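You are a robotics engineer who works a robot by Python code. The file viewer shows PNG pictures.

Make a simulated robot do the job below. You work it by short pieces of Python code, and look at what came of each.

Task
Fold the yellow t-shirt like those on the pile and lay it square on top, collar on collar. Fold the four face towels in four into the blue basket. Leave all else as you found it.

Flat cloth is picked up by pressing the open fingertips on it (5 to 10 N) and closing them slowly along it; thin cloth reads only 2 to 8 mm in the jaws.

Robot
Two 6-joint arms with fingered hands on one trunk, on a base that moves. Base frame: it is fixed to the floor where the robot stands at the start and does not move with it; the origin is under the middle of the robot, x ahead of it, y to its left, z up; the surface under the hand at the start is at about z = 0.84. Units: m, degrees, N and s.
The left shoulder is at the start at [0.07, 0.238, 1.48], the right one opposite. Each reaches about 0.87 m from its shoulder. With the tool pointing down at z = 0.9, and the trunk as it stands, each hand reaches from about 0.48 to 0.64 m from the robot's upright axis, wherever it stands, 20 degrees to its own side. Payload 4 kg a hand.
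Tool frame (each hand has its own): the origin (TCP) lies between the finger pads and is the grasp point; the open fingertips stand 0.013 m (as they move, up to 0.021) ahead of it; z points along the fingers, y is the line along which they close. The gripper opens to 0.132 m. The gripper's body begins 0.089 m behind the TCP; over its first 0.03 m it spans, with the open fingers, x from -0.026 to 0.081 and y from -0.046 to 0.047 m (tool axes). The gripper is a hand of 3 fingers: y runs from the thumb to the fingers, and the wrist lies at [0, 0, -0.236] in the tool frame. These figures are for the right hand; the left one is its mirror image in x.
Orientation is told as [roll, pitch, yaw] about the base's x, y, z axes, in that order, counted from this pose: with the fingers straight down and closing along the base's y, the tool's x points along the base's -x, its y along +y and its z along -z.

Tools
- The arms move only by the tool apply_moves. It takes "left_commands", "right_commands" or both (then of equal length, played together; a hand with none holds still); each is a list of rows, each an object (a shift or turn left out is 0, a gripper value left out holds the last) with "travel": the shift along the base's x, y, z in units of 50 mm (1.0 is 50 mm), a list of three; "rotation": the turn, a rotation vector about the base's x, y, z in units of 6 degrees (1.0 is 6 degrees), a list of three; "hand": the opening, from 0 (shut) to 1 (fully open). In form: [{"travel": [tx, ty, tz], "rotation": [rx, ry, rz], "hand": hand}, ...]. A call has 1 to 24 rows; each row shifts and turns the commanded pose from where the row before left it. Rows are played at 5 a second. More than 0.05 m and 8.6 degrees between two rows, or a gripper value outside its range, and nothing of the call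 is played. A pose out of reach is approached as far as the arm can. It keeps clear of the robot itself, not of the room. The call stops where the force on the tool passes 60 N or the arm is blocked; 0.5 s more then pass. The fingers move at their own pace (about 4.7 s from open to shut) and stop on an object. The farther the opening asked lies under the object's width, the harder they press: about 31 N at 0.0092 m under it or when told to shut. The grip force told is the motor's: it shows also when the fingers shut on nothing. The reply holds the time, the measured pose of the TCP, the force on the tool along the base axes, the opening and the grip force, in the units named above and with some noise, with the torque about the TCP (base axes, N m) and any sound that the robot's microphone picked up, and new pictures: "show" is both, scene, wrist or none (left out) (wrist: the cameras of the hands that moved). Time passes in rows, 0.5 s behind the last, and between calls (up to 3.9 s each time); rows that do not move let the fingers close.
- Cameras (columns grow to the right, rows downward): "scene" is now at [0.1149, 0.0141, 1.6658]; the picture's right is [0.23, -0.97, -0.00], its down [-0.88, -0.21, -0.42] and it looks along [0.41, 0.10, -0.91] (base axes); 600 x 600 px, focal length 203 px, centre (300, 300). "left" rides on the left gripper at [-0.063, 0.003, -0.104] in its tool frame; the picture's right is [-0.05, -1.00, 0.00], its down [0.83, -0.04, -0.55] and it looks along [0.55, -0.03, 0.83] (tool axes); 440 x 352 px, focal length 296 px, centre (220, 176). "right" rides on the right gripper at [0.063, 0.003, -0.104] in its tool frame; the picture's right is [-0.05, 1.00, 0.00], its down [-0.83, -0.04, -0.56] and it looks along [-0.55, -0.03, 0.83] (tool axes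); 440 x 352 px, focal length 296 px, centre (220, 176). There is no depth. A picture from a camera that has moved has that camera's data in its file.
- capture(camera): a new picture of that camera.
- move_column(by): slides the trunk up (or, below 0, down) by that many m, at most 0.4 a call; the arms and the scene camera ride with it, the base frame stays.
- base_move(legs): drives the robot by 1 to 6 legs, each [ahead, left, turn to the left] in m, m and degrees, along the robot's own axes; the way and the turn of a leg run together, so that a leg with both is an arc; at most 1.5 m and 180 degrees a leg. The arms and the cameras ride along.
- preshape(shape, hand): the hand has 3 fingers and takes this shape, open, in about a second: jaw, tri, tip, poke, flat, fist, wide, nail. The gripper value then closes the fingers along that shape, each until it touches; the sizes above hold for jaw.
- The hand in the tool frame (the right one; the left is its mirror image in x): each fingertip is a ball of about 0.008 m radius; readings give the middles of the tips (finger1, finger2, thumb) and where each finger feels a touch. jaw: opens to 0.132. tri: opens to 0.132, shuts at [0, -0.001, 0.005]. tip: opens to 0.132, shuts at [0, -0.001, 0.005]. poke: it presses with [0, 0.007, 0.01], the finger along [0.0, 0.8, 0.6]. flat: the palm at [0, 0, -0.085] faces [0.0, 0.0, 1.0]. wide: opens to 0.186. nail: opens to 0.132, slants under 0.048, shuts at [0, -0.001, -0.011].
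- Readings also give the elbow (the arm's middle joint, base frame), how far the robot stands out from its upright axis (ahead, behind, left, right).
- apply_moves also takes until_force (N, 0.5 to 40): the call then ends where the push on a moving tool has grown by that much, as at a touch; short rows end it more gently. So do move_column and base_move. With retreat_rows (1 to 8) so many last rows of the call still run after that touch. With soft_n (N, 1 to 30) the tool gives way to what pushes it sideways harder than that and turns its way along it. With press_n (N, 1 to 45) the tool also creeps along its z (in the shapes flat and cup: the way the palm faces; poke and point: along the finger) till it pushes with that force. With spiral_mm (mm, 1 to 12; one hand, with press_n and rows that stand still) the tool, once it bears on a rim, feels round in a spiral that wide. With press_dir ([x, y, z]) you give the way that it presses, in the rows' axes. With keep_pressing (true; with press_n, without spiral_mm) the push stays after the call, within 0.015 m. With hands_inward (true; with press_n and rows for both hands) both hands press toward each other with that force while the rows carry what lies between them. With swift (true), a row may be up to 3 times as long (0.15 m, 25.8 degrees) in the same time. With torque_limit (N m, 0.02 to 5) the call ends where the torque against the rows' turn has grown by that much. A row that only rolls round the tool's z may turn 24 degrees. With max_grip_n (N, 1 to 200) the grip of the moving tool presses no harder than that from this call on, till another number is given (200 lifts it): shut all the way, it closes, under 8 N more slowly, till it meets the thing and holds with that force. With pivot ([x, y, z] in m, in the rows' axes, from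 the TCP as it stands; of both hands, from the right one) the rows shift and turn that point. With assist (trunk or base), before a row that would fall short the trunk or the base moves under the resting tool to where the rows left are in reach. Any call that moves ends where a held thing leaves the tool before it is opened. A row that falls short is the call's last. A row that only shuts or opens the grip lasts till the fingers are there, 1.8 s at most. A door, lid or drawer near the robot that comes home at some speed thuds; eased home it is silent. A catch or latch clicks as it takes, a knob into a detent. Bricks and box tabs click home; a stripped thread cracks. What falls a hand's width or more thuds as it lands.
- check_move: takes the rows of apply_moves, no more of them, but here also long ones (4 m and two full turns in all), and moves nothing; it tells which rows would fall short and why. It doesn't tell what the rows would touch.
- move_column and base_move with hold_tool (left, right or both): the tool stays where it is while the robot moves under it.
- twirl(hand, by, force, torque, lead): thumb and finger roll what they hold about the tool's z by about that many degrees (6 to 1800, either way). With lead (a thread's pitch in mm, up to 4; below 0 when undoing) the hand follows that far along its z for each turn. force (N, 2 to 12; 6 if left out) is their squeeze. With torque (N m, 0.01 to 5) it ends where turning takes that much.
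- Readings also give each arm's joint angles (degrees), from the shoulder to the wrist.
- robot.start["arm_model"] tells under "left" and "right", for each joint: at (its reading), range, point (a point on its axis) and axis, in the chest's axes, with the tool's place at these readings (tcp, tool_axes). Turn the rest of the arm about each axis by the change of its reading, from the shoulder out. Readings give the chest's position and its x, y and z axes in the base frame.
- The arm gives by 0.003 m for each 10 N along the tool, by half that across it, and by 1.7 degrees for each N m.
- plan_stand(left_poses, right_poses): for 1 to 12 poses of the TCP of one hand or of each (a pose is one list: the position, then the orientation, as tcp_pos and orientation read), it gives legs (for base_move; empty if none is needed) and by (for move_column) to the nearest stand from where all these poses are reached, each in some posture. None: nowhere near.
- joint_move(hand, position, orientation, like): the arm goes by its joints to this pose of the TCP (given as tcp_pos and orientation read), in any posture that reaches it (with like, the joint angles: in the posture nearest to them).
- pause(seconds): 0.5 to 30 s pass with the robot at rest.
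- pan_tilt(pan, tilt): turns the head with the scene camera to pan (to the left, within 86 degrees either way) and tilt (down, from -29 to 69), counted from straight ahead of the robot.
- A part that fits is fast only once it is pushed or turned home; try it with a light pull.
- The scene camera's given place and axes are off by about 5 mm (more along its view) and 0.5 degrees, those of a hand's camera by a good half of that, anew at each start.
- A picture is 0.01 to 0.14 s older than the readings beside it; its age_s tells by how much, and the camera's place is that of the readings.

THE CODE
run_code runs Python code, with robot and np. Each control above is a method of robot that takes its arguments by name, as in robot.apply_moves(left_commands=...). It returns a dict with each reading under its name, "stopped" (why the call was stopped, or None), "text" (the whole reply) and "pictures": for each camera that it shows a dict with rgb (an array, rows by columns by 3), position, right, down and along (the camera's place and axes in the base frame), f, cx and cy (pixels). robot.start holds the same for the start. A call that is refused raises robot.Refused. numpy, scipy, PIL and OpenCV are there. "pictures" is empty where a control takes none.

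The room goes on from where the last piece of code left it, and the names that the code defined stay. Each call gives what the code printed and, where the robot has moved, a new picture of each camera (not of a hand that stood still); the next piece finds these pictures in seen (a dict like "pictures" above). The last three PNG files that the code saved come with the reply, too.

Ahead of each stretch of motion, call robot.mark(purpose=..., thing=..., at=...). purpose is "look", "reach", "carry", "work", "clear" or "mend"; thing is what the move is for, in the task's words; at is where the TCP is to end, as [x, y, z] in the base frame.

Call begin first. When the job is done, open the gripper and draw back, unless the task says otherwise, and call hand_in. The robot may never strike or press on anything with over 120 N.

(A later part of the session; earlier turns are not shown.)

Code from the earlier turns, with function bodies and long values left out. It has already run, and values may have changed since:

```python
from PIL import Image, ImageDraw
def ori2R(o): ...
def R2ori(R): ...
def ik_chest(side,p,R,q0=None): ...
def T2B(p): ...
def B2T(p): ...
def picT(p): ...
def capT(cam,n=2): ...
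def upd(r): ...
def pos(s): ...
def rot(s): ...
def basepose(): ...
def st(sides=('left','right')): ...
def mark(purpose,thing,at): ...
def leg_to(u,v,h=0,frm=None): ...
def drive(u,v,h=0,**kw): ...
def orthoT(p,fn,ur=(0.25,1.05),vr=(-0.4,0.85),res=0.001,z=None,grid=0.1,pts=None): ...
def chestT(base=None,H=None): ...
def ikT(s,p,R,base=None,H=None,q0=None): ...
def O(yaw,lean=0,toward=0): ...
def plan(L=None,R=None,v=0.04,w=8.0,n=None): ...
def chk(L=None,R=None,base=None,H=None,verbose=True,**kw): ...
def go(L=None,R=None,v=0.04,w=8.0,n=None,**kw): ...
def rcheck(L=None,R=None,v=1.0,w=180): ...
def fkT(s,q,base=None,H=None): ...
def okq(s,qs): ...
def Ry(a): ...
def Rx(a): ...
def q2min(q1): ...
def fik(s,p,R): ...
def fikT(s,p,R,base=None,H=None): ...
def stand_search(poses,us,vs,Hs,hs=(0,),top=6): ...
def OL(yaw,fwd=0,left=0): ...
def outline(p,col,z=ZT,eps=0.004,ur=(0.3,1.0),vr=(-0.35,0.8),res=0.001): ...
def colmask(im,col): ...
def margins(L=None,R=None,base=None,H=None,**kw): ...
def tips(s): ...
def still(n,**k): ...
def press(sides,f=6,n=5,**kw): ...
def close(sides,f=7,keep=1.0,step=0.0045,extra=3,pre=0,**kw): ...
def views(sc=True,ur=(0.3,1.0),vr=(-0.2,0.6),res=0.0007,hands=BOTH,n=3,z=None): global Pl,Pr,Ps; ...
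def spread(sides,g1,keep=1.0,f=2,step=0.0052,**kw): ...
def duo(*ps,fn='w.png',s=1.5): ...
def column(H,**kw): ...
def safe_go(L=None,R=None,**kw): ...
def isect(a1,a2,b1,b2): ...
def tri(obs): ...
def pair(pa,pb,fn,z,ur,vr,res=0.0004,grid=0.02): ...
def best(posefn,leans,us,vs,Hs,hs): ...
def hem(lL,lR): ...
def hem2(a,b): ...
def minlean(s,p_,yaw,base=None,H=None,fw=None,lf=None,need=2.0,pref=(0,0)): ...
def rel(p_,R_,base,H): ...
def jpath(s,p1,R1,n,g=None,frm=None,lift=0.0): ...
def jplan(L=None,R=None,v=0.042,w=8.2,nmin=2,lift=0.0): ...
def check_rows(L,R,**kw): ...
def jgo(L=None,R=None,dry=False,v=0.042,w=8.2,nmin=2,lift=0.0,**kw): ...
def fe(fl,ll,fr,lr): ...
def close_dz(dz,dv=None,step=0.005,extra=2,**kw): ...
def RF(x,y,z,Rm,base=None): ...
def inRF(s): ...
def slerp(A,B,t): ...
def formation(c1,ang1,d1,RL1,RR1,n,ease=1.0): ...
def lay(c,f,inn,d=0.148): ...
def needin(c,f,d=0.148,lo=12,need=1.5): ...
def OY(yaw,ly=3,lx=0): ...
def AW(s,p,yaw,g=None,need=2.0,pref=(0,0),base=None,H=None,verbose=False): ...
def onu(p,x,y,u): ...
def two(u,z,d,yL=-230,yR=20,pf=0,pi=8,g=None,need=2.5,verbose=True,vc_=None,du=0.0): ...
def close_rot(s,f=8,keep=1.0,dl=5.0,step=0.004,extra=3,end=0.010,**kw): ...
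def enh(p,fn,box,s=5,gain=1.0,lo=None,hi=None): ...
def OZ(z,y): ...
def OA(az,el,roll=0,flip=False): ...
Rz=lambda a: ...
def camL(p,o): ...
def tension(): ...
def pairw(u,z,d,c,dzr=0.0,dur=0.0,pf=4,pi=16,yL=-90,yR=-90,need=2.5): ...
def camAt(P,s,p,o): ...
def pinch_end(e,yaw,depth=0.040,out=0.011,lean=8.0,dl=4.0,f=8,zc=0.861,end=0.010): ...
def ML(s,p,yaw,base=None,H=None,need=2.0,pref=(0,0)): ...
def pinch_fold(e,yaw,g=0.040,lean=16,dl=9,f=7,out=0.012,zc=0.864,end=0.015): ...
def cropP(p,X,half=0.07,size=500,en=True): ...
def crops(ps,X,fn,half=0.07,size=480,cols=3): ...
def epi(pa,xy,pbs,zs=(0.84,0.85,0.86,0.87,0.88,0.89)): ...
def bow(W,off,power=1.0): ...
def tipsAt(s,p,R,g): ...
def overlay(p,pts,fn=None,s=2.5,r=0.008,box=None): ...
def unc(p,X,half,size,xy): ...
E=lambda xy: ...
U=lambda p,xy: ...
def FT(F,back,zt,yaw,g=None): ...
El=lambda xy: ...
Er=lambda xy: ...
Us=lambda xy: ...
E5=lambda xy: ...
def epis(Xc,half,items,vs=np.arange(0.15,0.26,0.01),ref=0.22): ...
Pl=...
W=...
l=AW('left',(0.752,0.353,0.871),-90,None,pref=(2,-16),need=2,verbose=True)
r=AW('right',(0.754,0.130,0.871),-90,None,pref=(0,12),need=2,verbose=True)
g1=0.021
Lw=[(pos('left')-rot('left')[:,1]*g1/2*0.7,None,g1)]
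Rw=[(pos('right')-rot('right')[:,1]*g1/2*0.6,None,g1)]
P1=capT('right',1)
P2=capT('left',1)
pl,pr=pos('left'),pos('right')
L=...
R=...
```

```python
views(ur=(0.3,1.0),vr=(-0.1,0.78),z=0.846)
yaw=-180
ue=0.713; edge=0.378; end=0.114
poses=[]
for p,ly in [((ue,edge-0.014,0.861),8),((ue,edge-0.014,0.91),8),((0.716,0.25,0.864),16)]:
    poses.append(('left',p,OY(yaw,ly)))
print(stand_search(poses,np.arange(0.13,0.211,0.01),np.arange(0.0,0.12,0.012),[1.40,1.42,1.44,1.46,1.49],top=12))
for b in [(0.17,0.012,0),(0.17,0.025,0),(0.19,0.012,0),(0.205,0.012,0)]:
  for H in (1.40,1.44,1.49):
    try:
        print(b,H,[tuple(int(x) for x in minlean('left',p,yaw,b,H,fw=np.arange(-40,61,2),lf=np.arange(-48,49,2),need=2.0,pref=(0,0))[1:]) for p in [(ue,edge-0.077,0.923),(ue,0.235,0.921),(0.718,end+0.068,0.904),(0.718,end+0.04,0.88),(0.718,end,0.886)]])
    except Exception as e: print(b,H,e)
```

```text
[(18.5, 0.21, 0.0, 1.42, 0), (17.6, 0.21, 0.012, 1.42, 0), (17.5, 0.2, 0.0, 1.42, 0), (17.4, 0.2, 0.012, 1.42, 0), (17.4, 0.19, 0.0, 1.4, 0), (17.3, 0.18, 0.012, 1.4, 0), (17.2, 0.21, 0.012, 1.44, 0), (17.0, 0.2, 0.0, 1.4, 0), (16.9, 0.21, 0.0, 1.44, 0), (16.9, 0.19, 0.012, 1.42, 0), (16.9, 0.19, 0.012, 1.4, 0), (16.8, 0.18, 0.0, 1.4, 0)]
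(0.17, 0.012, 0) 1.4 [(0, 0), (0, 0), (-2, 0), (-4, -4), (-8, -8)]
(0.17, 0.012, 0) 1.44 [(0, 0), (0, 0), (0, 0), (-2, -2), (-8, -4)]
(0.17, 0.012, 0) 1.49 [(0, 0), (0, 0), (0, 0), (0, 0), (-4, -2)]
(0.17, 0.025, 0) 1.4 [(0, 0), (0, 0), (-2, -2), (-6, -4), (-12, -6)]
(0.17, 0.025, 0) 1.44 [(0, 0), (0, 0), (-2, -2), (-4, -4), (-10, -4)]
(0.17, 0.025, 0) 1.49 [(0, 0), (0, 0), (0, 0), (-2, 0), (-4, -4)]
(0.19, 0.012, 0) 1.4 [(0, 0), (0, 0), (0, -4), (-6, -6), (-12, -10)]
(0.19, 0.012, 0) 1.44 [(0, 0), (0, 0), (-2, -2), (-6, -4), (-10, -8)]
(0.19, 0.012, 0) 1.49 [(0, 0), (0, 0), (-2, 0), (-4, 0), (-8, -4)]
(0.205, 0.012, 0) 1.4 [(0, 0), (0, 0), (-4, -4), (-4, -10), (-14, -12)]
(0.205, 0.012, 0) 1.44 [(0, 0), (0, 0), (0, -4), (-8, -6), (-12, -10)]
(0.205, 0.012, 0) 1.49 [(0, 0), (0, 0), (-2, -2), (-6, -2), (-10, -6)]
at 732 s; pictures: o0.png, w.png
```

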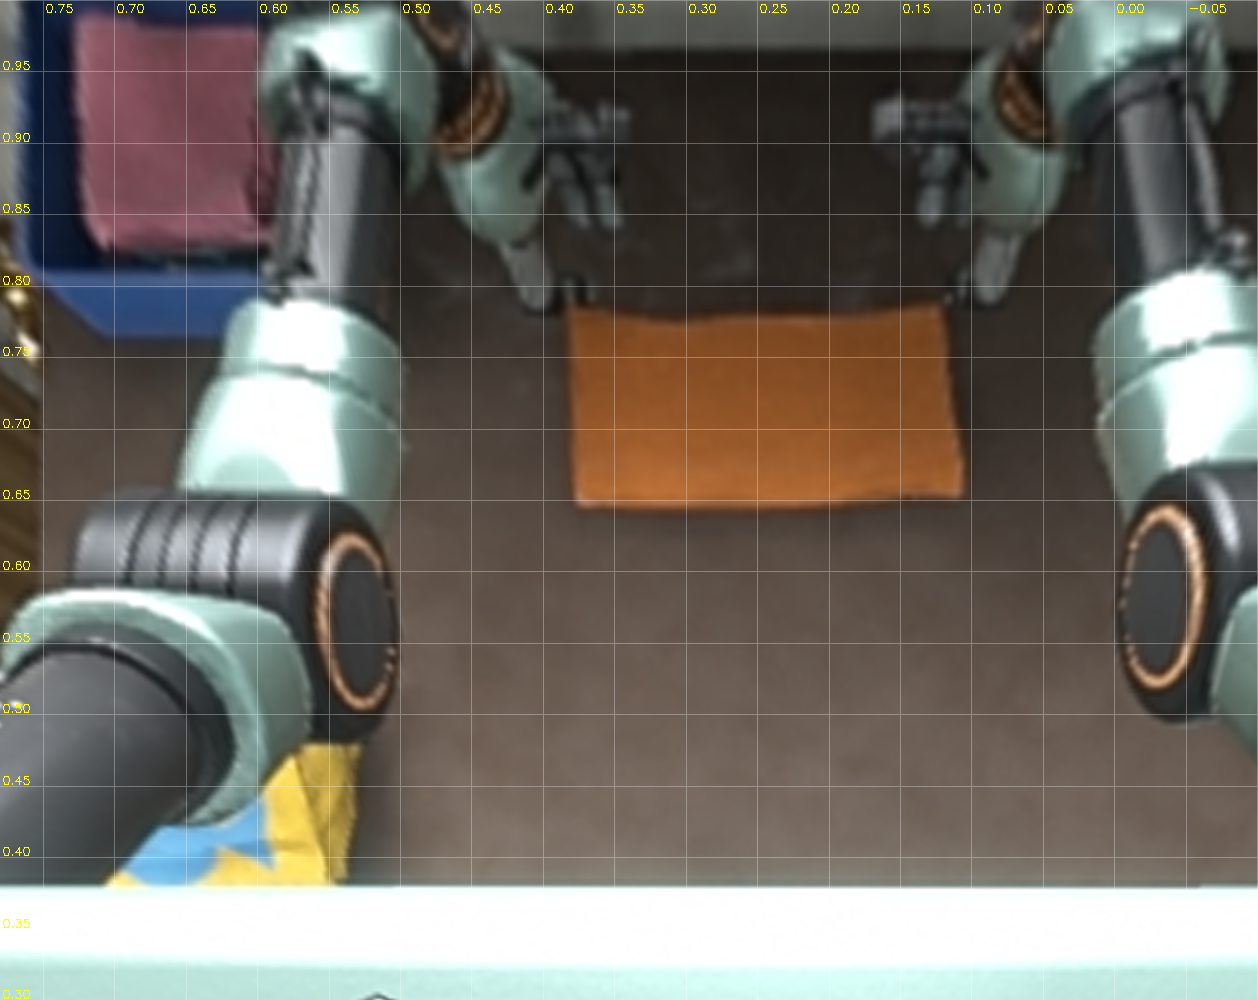

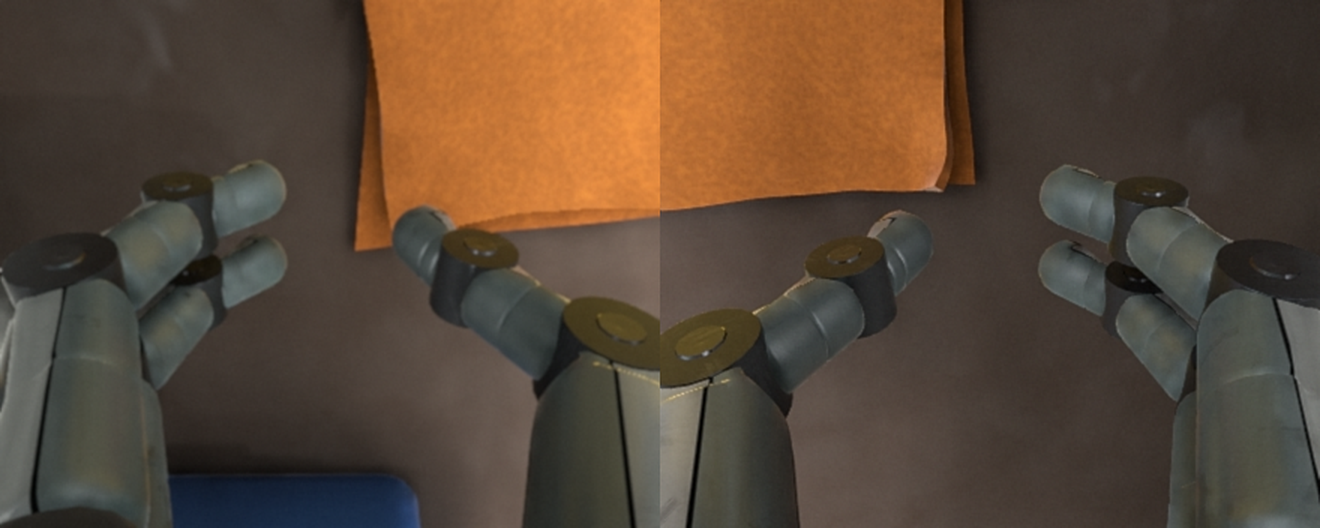

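```python
for b in [(0.17,0.012,0),(0.18,0.012,0),(0.19,0.012,0),(0.2,0.012,0)]:
    for H in (1.44,1.46,1.49):
        c,C=chestT(b,H)
        print(b,H,[round(float(fik(s,C.T@(np.asarray(p_,float)-c),C.T@R_)[1]),1) for s,p_,R_ in poses+[('left',(ue,edge-0.014,0.85),OY(-180,8)),('left',(ue,edge-0.014,0.85),OY(-180,12)),('left',(0.716,0.235,0.853),OY(-180,25))]])
```

```text
(0.17, 0.012, 0) 1.44 [12.7, 16.8, 14.3, 11.5, 10.3, 11.4]
(0.17, 0.012, 0) 1.46 [10.4, 15.3, 12.3, 8.9, 7.3, 8.6]
(0.17, 0.012, 0) 1.49 [5.3, 12.6, 8.2, 0.6, -12.8, -10.9]
(0.18, 0.012, 0) 1.44 [14.0, 17.9, 15.5, 12.9, 11.9, 12.8]
(0.18, 0.012, 0) 1.46 [11.9, 16.5, 13.6, 10.6, 9.3, 10.4]
(0.18, 0.012, 0) 1.49 [7.8, 13.9, 10.0, 5.5, 2.4, 4.6]
(0.19, 0.012, 0) 1.44 [15.2, 18.9, 16.7, 14.2, 13.2, 14.1]
(0.19, 0.012, 0) 1.46 [13.3, 17.5, 14.9, 12.1, 10.9, 11.9]
(0.19, 0.012, 0) 1.49 [9.6, 15.1, 11.6, 7.8, 6.0, 7.3]
(0.2, 0.012, 0) 1.44 [16.3, 19.9, 17.0, 15.4, 14.4, 15.3]
(0.2, 0.012, 0) 1.46 [14.5, 18.6, 16.0, 13.4, 12.4, 13.2]
(0.2, 0.012, 0) 1.49 [11.2, 16.2, 12.9, 9.6, 8.2, 9.2]
at 732 s; pictures: none, as the robot has not moved
```

```python
mark('reach','orange face towel',(0.713,0.364,0.91))
r=drive(0.193,0.014,0); st()
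jgo(L=((0.713,0.364,0.91),OY(-180,8),0.0355), R=AW('right',(0.77,-0.12,1.045),-45,0.03,pref=(6,6),need=3,verbose=True), lift=0.02, dry=True);
```

```text
left pos [0.7716 0.1446 0.9209] ori [   7.1  -14.8 -100.8] F [ 0.9 -0.5  0.4] open 0.0308 grip 0.0 q [29.2, -4.7, 0.0, 52.1, 11.9, -76.6, -10.1]
right pos [ 0.7753 -0.0918  0.9206] ori [  5.2   9.6 -81.7] F [-0.7  0.4 -0.1] open 0.0292 grip 0.1 q [31.4, -9.2, 0.0, 48.8, 1.9, -75.8, -3.8]
t 734.8 base [0.188 0.014 0.3  ] H 1.4898 stopped: None
right [ 0.77  -0.12   1.045] -45 6 10
every row is in reach
left fingertips at the last pose, as now bent (base frame): [[0.765, 0.154, 0.908], [0.788, 0.148, 0.908], [0.789, 0.196, 0.902]]
right fingertips at the last pose, as now bent (base frame): [[0.729, -0.287, 1.045], [0.741, -0.307, 1.044], [0.695, -0.32, 1.036]] {'left': (9.5, 0, 11), 'right': (3.1, 10, 11)} min z {'left': np.float64(0.91), 'right': np.float64(0.937)}
at 735 s; pictures: scene, right, left
```

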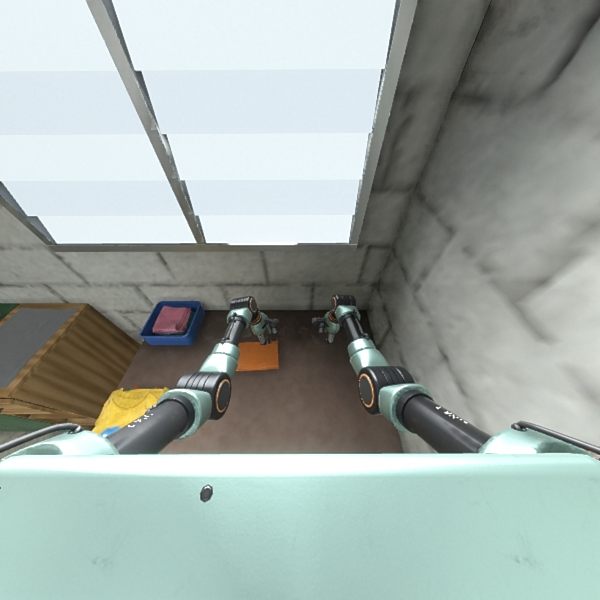

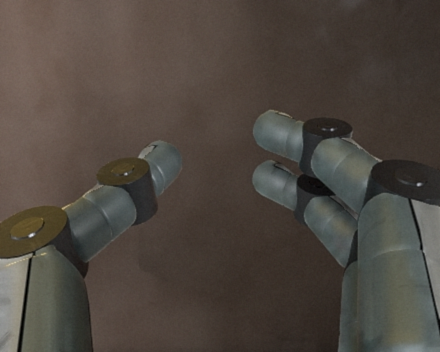

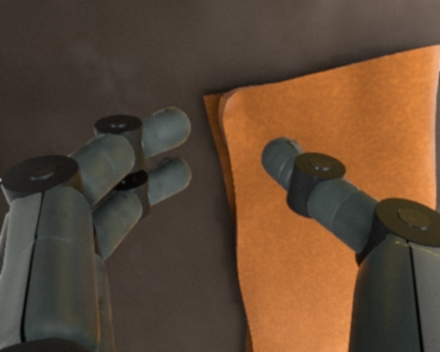

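```python
jgo(L=((0.713,0.364,0.91),OY(-180,8),0.0355), R=AW('right',(0.77,-0.12,1.045),-45,0.03,pref=(6,6),need=3), lift=0.02); st()
views(ur=(0.55,0.9),vr=(0.03,0.48),res=0.0005,hands=('left',),z=0.846)
orthoT(Pl,'o1.png',ur=(0.6,0.83),vr=(0.27,0.45),res=0.0003,z=0.846,grid=0.02)
```

```text
left pos [0.7128 0.3662 0.9096] ori [8.0e+00 1.0e-01 1.8e+02] F [0.6 0.1 0.4] open 0.0361 grip 0.1 q [22.1, 16.4, 0.0, 59.0, 23.3, -83.3, -99.5]
right pos [ 0.7704 -0.1183  1.0456] ori [ 11.1   2.8 -44.5] F [-0.7 -0.1  0.5] open 0.0292 grip 0.1 q [26.8, -8.5, 0.0, 79.0, 2.0, -99.5, -41.3]
t 737.9 base [0.188 0.014 0.3  ] H 1.4898 stopped: None
at 738 s; pictures: scene, right, left, o0.png, w.png, o1.png
```

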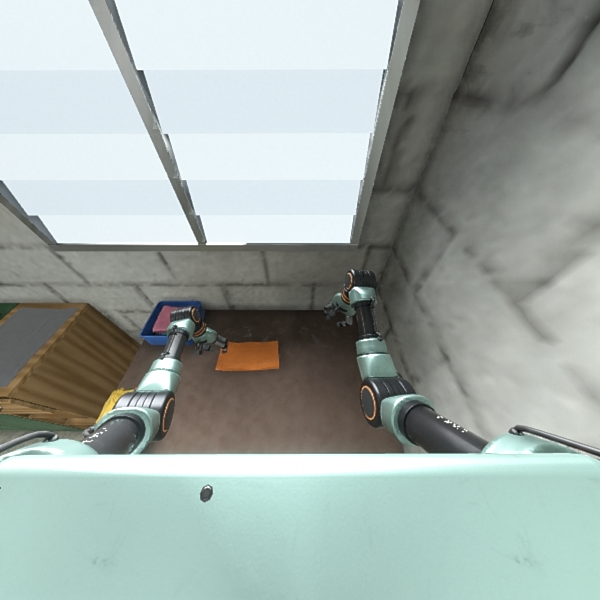

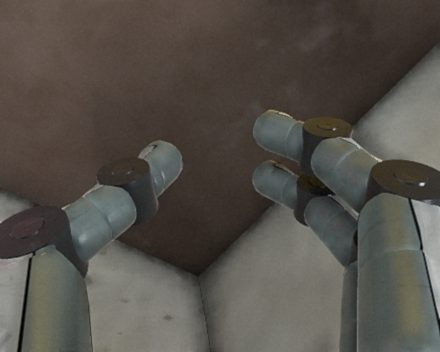

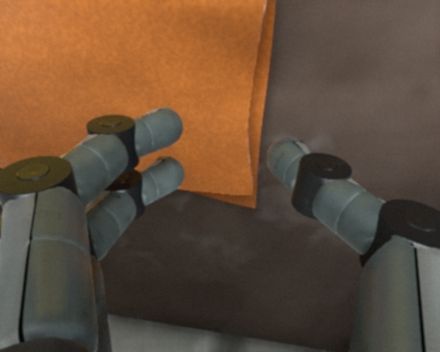

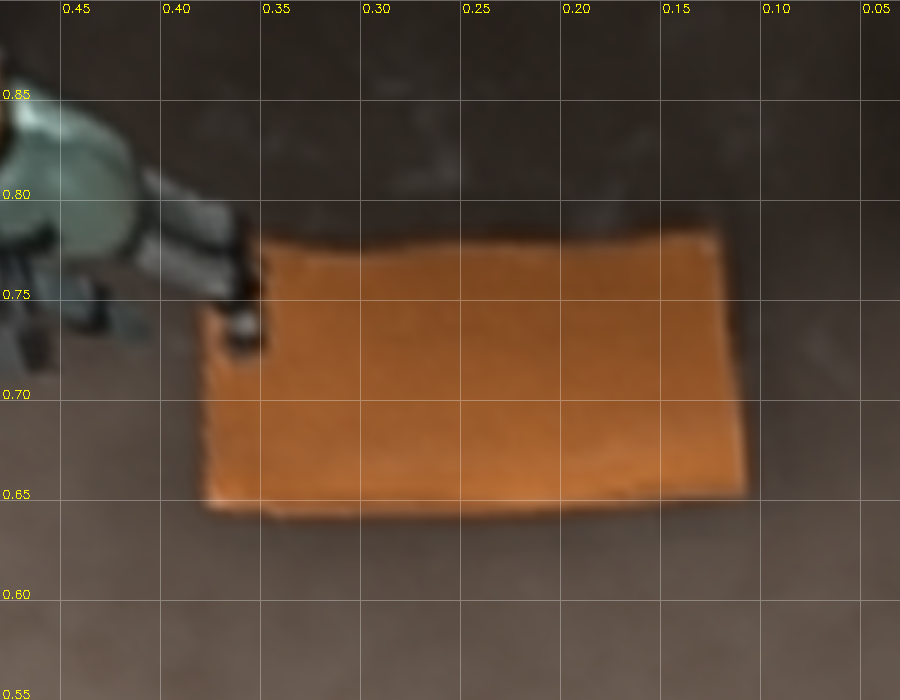

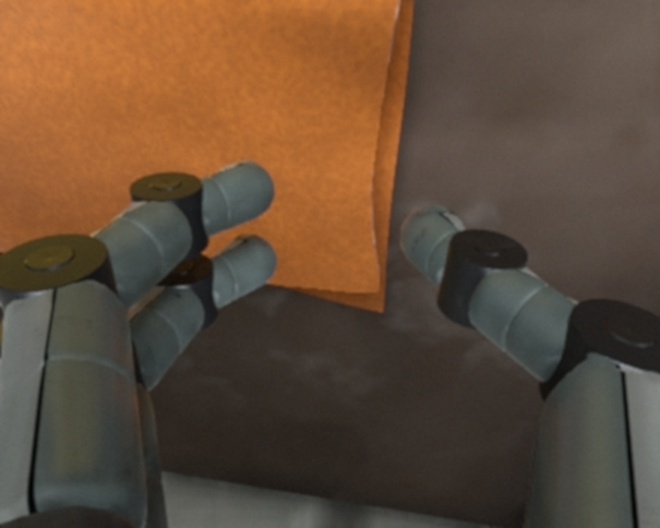

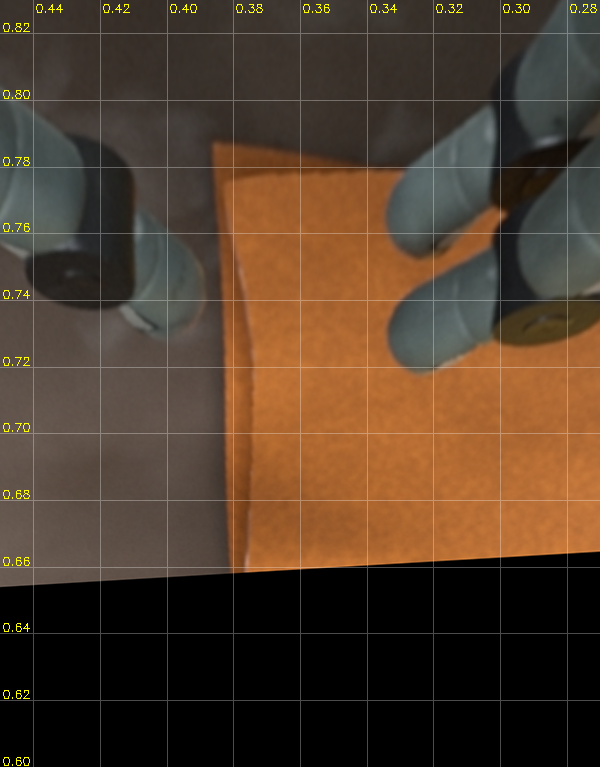

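```python
mark('reach','orange face towel',(0.713,0.366,0.853))
P1=pinch_end((0.713,0.381),-180,depth=0.044)
st()
P2=capT('left',2)
duo(P1,P2) if False else Image.fromarray(np.hstack([P1['rgb'],P2['rgb']])).resize((1320,528),Image.LANCZOS).save('w.png')
```

```text
pressed [[0.7022, 0.3355, 0.857], [0.7263, 0.3361, 0.8569], [0.7133, 0.39, 0.8507]] [-2.3  1.   9.7]
closed [[0.7017, 0.3425, 0.8544], [0.7261, 0.3418, 0.8542], [0.7131, 0.357, 0.8549]] 0.009 31.2
left pos [0.7136 0.3504 0.8562] ori [ 1.19e+01 -1.00e-01 -1.80e+02] F [-1.5  3.6  7.3] open 0.009 grip 31.2 q [28.7, 14.2, 0.0, 38.4, 25.7, -71.4, -106.2]
right pos [ 0.7697 -0.1189  1.0457] ori [ 11.2   2.8 -44.5] F [-0.7 -0.1  0.5] open 0.0292 grip 0.0 q [26.9, -8.4, 0.0, 78.9, 2.1, -99.4, -41.3]
t 743.4 base [0.188 0.014 0.3  ] H 1.4898 stopped: None
at 743 s; pictures: scene, left, w.png
```

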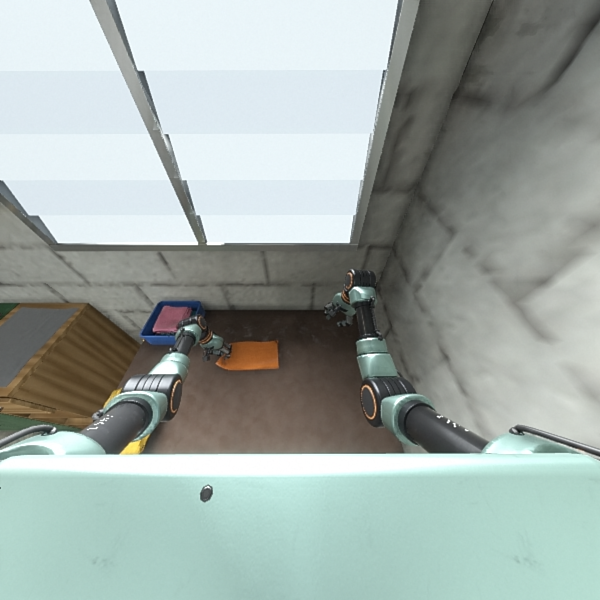

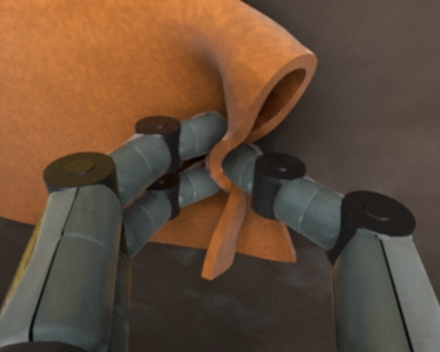

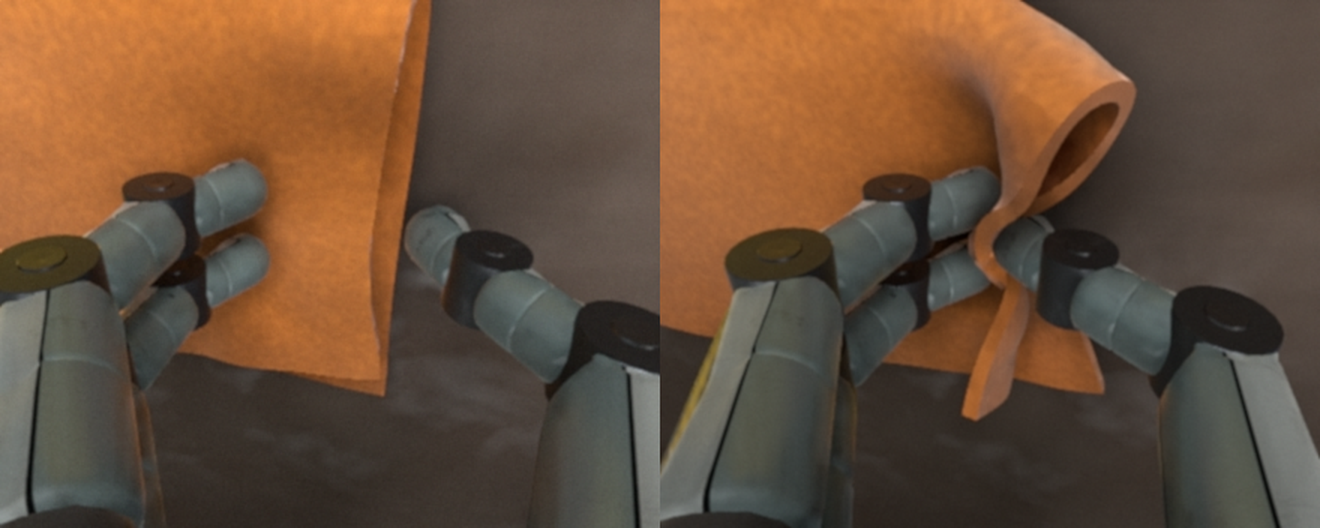

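```python
cropP(P2,(180,20,360,300),'c.png') if False else Image.fromarray(P2['rgb'][20:300,170:350]).resize((720,1120),Image.LANCZOS).save('c.png')
mark('work','orange face towel',(0.718,0.154,0.88))
safe_go([((0.7136,0.347,0.875),OY(-180,10),None),((0.7136,0.338,0.90),OY(-180,7),None)],None,v=[0.012,0.016]); st()
views(ur=(0.55,0.9),vr=(0.03,0.48),res=0.0005,hands=('left',),z=0.846)
```

```text
left pos [0.7134 0.3349 0.8971] ori [  7.1   0.  180. ] F [0.6 0.1 0.2] open 0.0085 grip 31.1 q [21.8, 12.3, 0.0, 58.9, 18.6, -82.0, -97.5]
right pos [ 0.7704 -0.1188  1.0456] ori [ 11.1   2.8 -44.5] F [-0.8 -0.2  0.6] open 0.0292 grip 0.1 q [26.8, -8.5, 0.0, 79.1, 2.0, -99.5, -41.3]
t 745.0 base [0.188 0.014 0.3  ] H 1.4898 stopped: None
at 745 s; pictures: scene, left, c.png, o0.png, w.png
```

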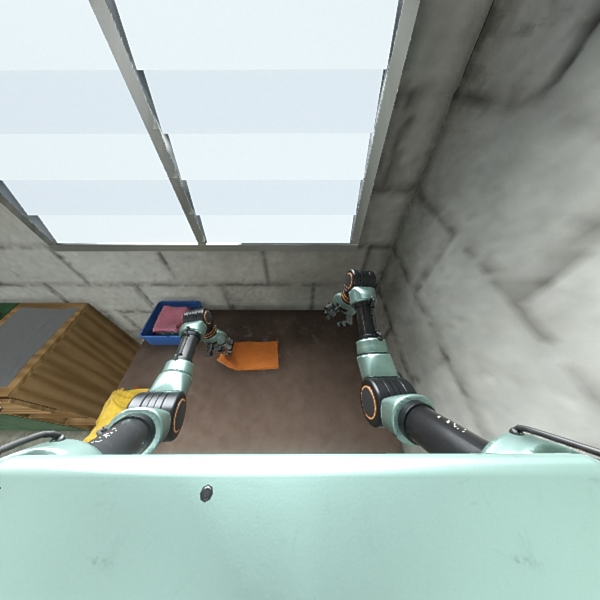

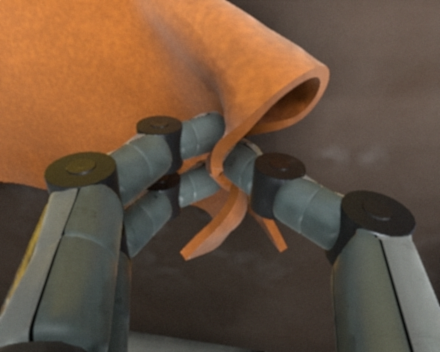

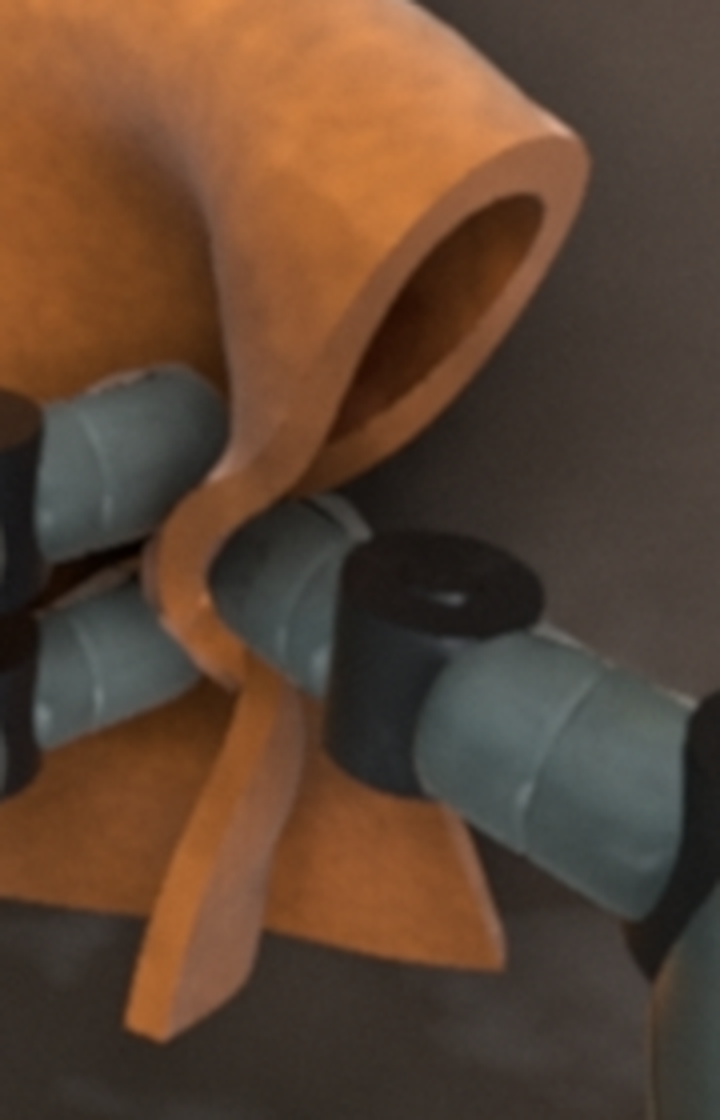

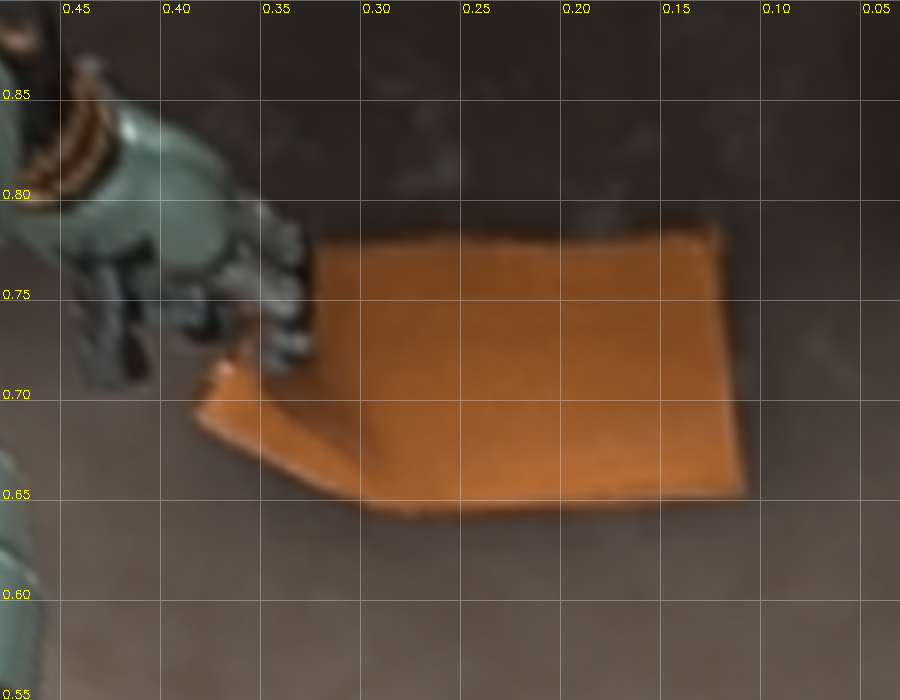

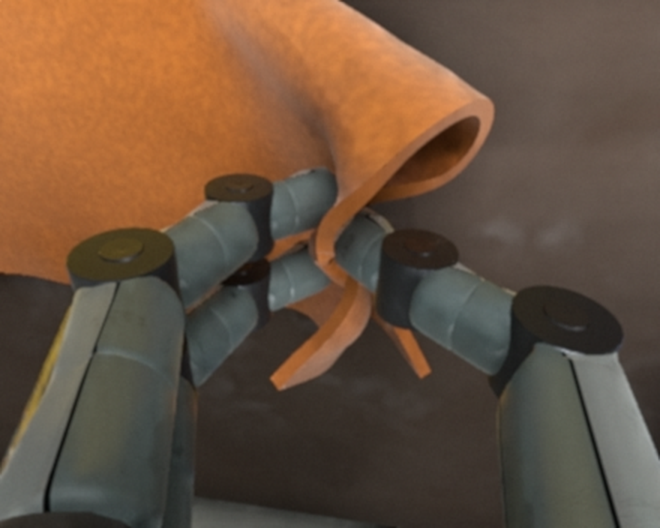

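```python
yaw=-180; edge=0.381; end=0.114
L=[AW('left',p,yaw,verbose=True) for p in [(0.714,edge-0.079,0.922),(0.716,0.24,0.921),(0.718,end+0.070,0.904),(0.718,end+0.050,0.888)]]
safe_go(L,None,v=[0.025,0.03,0.025,0.016]); st()
views(ur=(0.55,0.9),vr=(0.03,0.48),res=0.0005,hands=('left',),z=0.846)
orthoT(Pl,'o1.png',ur=(0.6,0.83),vr=(0.06,0.30),res=0.0003,z=0.85,grid=0.02)
```

```text
left [0.714 0.302 0.922] -180 0 0
left [0.716 0.24  0.921] -180 0 0
left [0.718 0.184 0.904] -180 -2 0
left [0.718 0.164 0.888] -180 -2 -2
left pos [0.7187 0.1633 0.8876] ori [   2.1   -2.1 -180. ] F [0.6 0.2 0.5] open 0.0085 grip 31.3 q [24.8, -8.9, 0.0, 53.7, -6.0, -80.6, -85.1]
right pos [ 0.7702 -0.1196  1.0453] ori [ 11.2   2.9 -44.5] F [-0.7 -0.2  0.6] open 0.0292 grip 0.0 q [26.8, -8.5, 0.0, 79.1, 2.0, -99.5, -41.3]
t 747.6 base [0.188 0.014 0.3  ] H 1.4898 stopped: None
at 748 s; pictures: scene, left, o0.png, w.png, o1.png
```

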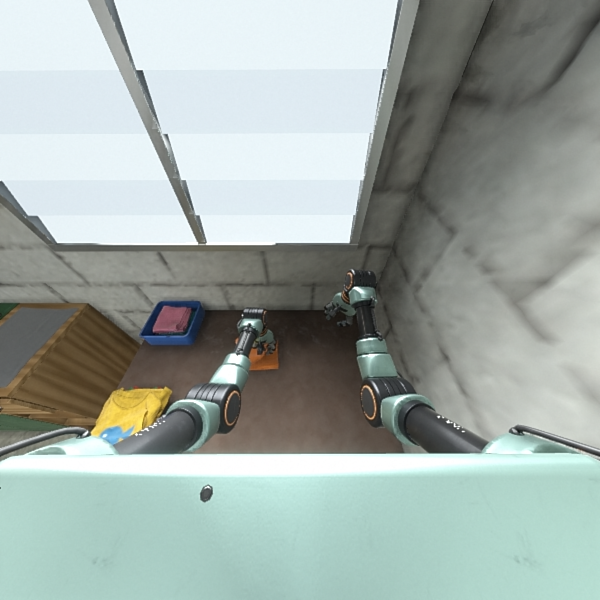

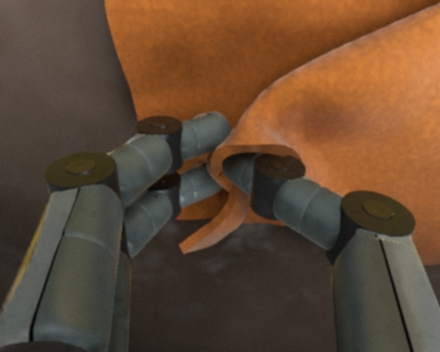

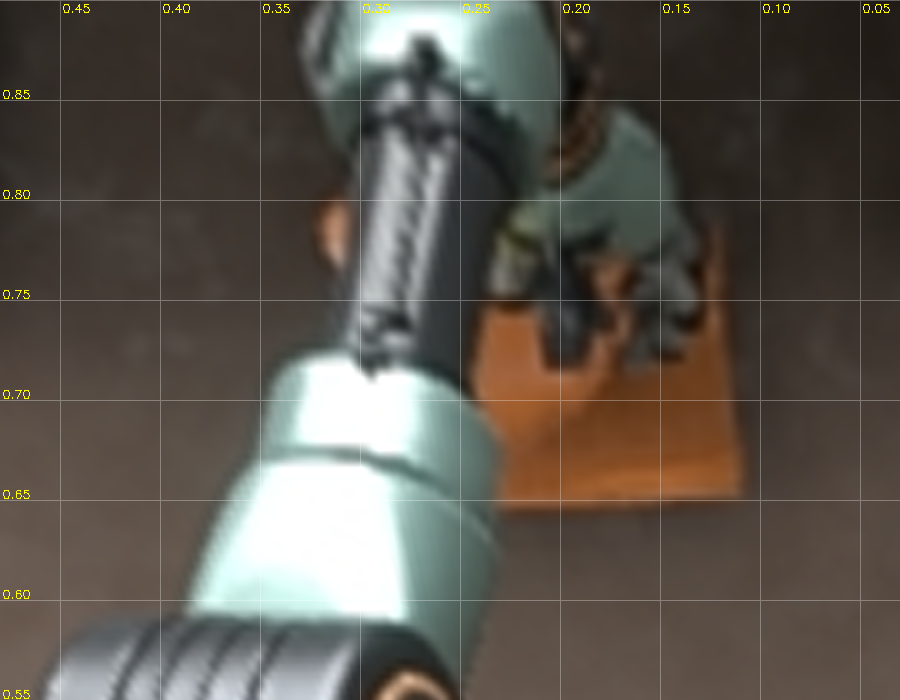

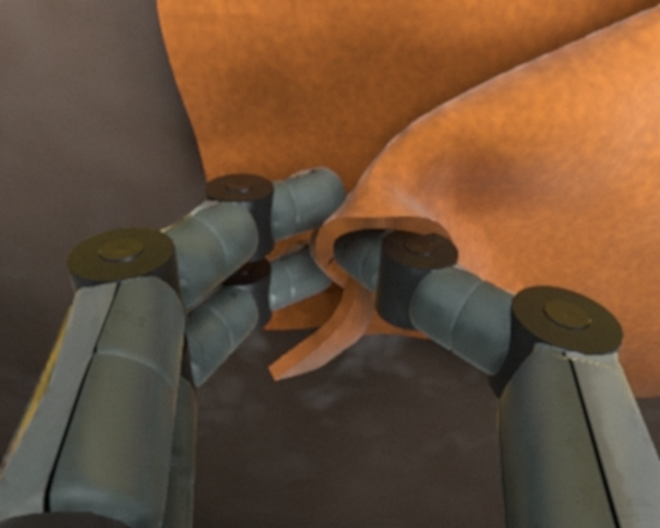

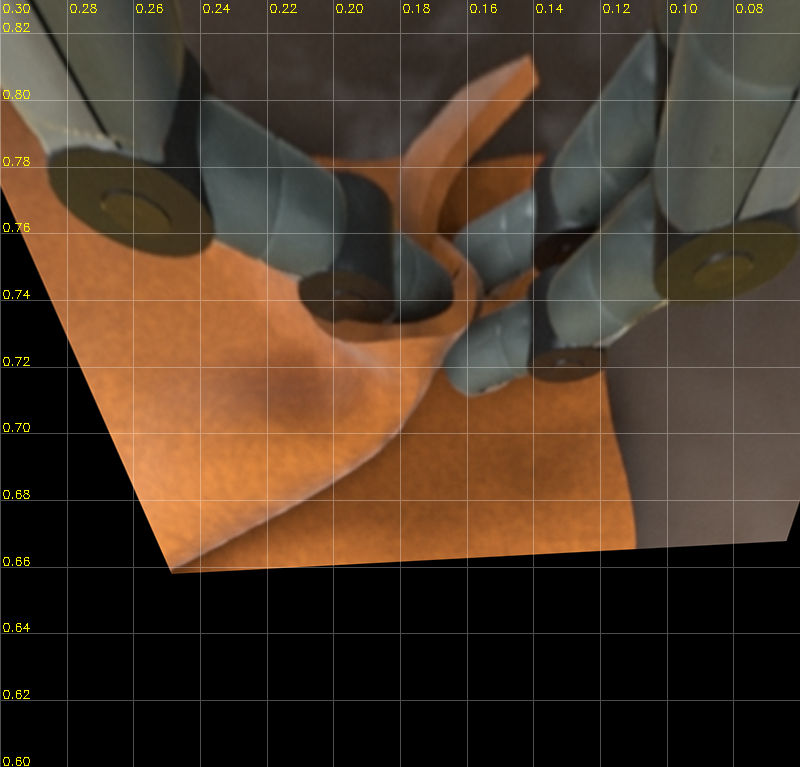

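```python
Ps=capT('scene',6)
Image.fromarray(Ps['rgb'][300:390,205:295]).resize((1080,1080),Image.BICUBIC).save('c.png')
Image.fromarray(Pl['rgb']).resize((1320,1056),Image.LANCZOS).save('w.png')
```

```text
at 748 s; pictures: c.png, w.png
```

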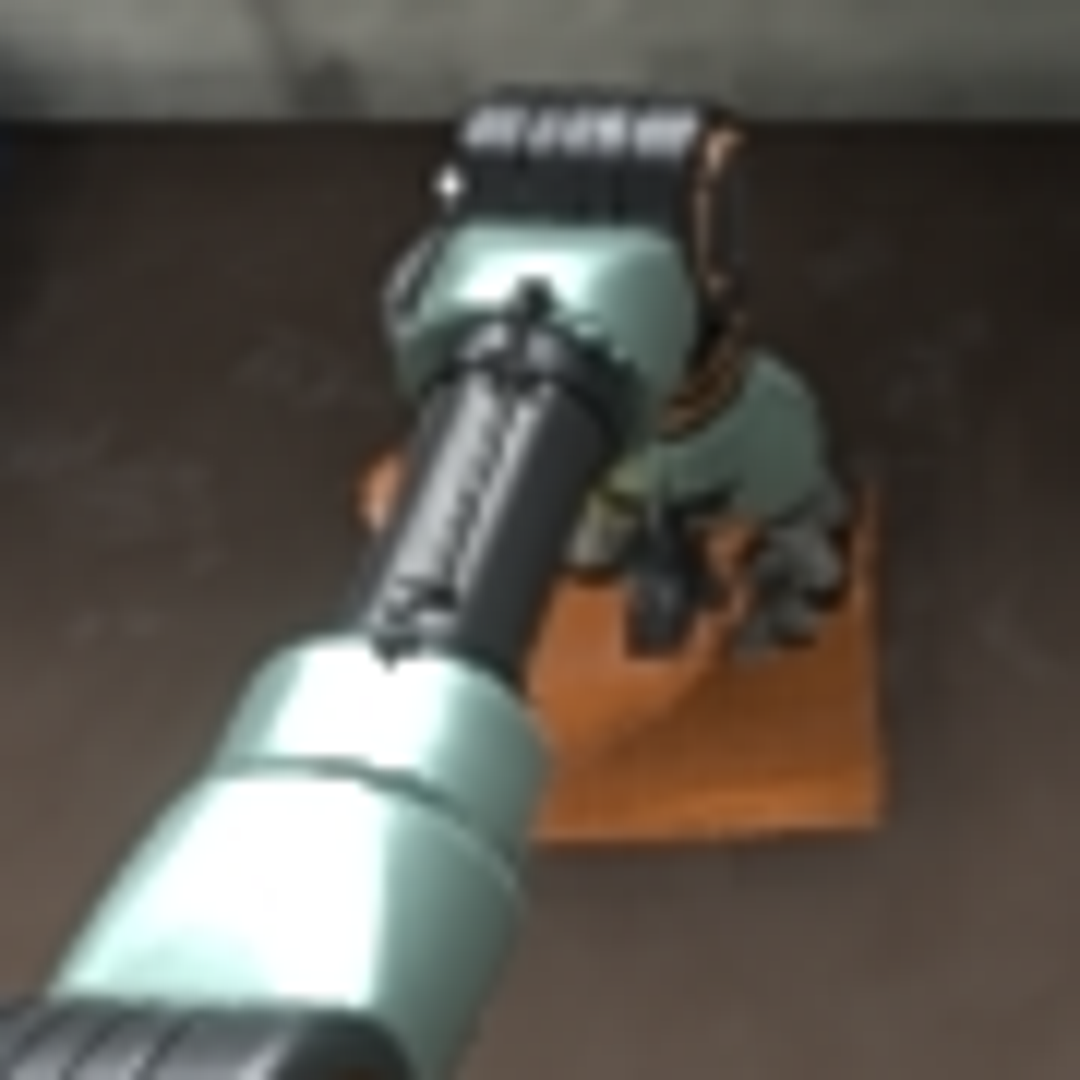

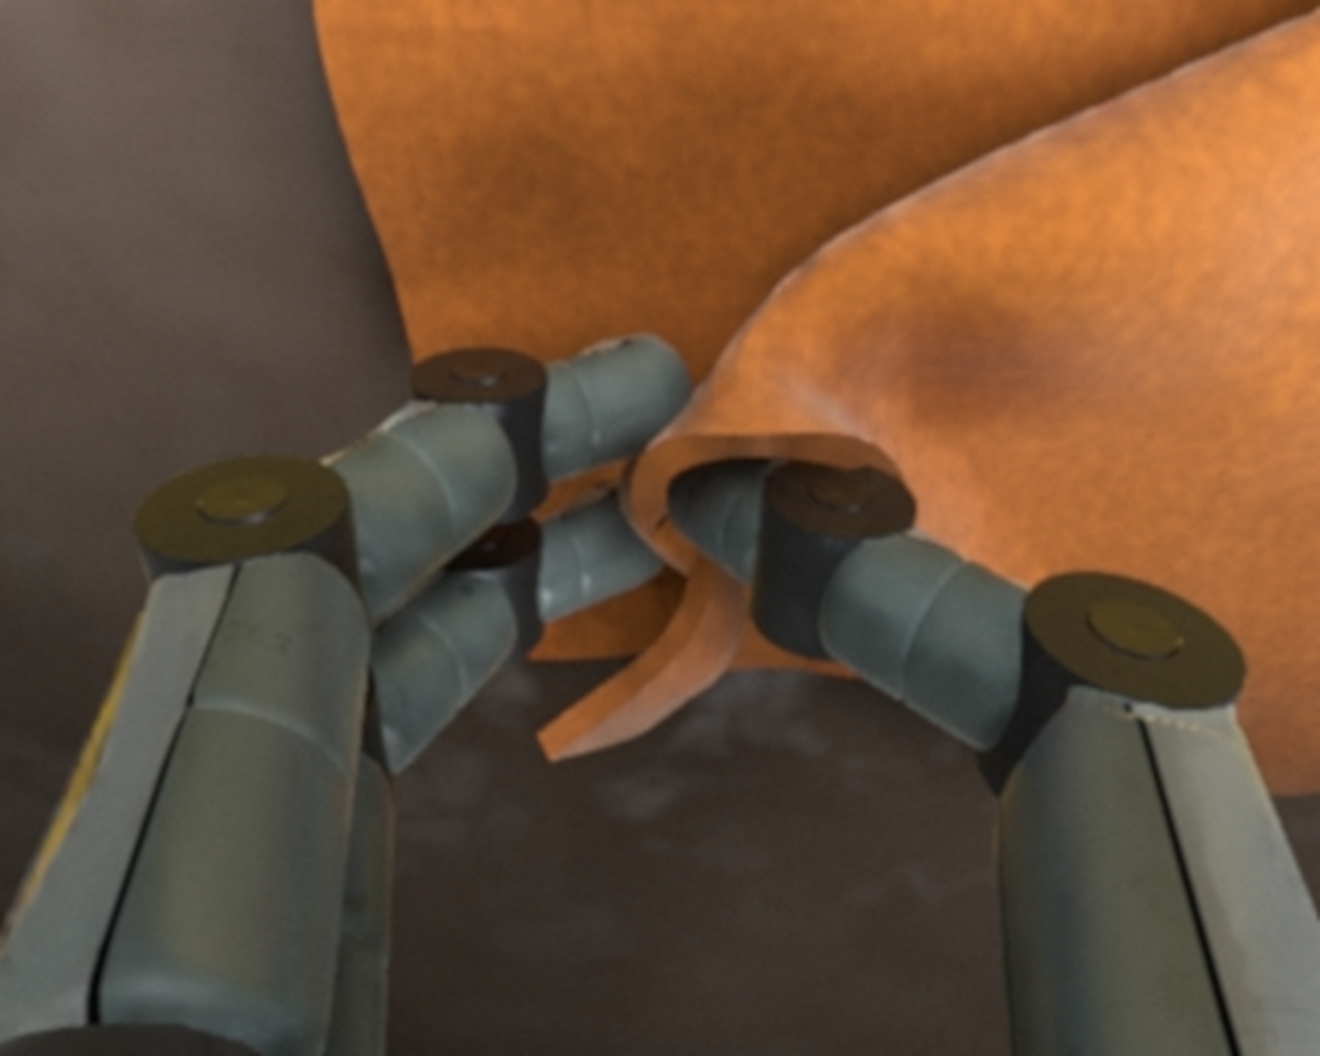

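```python
mark('mend','orange face towel',(0.7136,0.352,0.862))
L=[AW('left',p,yaw) for p in [(0.718,0.19,0.908),(0.716,0.24,0.925),(0.714,0.302,0.924)]]
safe_go(L,None,v=[0.02,0.025,0.025]); st()
views(ur=(0.55,0.9),vr=(0.03,0.48),res=0.0005,hands=('left',),z=0.846)
```

```text
left pos [0.7135 0.3028 0.9247] ori [-1.000e-01  1.000e-01 -1.799e+02] F [0.7 0.1 0.5] open 0.0085 grip 30.6 q [19.4, 5.9, 0.0, 69.3, 5.5, -88.5, -92.1]
right pos [ 0.7703 -0.1194  1.0453] ori [ 11.1   2.9 -44.5] F [-0.6 -0.1  0.5] open 0.0292 grip 0.0 q [26.8, -8.5, 0.0, 79.0, 2.0, -99.5, -41.3]
t 749.8 base [0.188 0.014 0.3  ] H 1.4898 stopped: None
at 750 s; pictures: scene, left, o0.png, w.png
```

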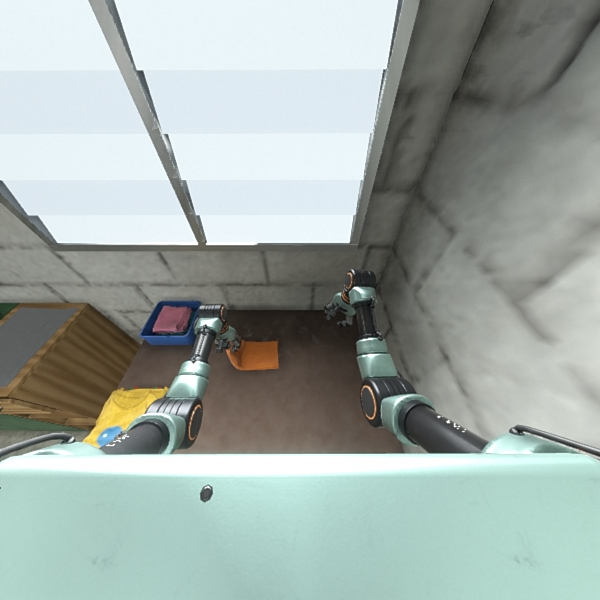

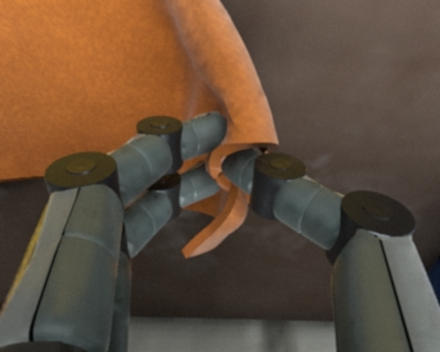

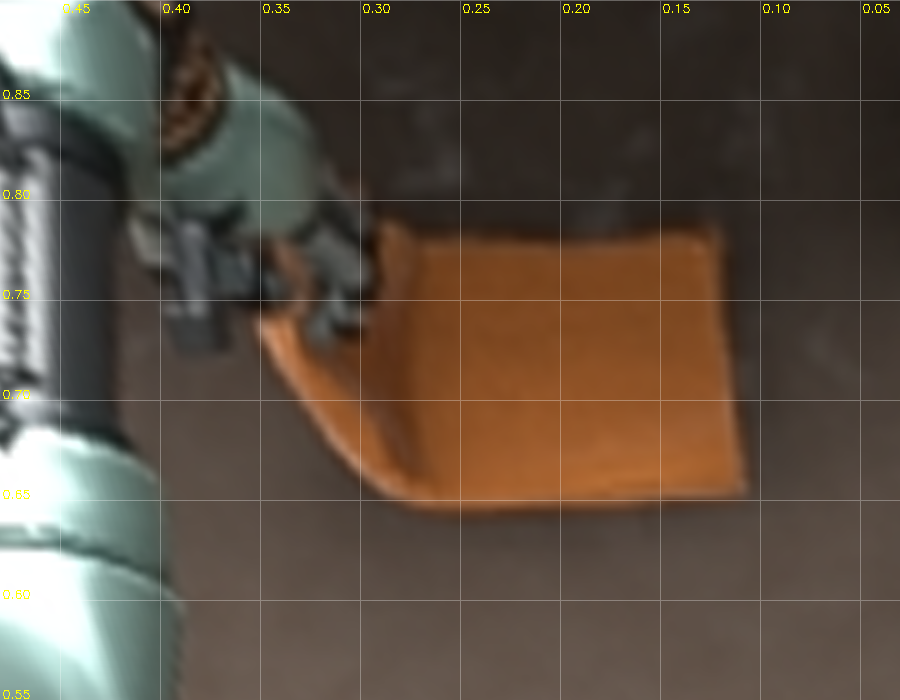

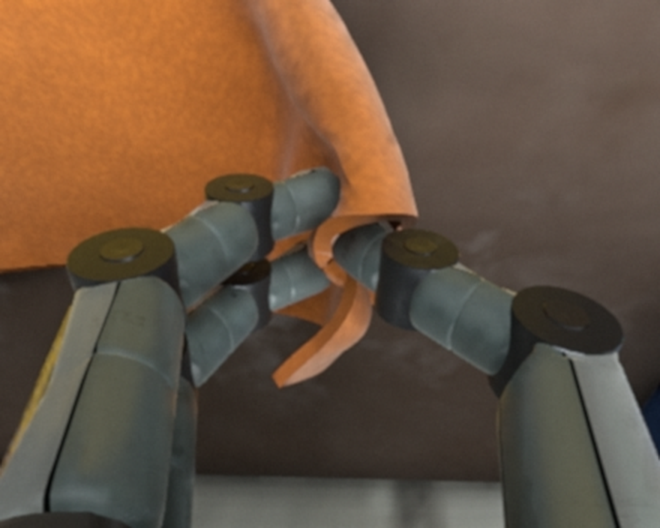

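```python
L=[((0.7136,0.326,0.908),OY(-180,4),None),((0.7136,0.342,0.888),OY(-180,8),None)]
safe_go(L,None,v=[0.016,0.014]); st()
views(ur=(0.55,0.9),vr=(0.03,0.48),res=0.0005,hands=('left',),z=0.846)
```

```text
left pos [0.7141 0.3418 0.8876] ori [   7.9    0.  -179.9] F [0.6 0.2 0.1] open 0.0085 grip 30.6 q [22.9, 13.1, 0.0, 55.0, 20.3, -79.7, -99.1]
right pos [ 0.7705 -0.1189  1.0453] ori [ 11.1   2.8 -44.5] F [-0.7 -0.2  0.4] open 0.0292 grip 0.1 q [26.8, -8.5, 0.0, 79.1, 2.0, -99.5, -41.3]
t 751.3 base [0.188 0.014 0.3  ] H 1.4898 stopped: None
at 751 s; pictures: scene, left, o0.png, w.png
```

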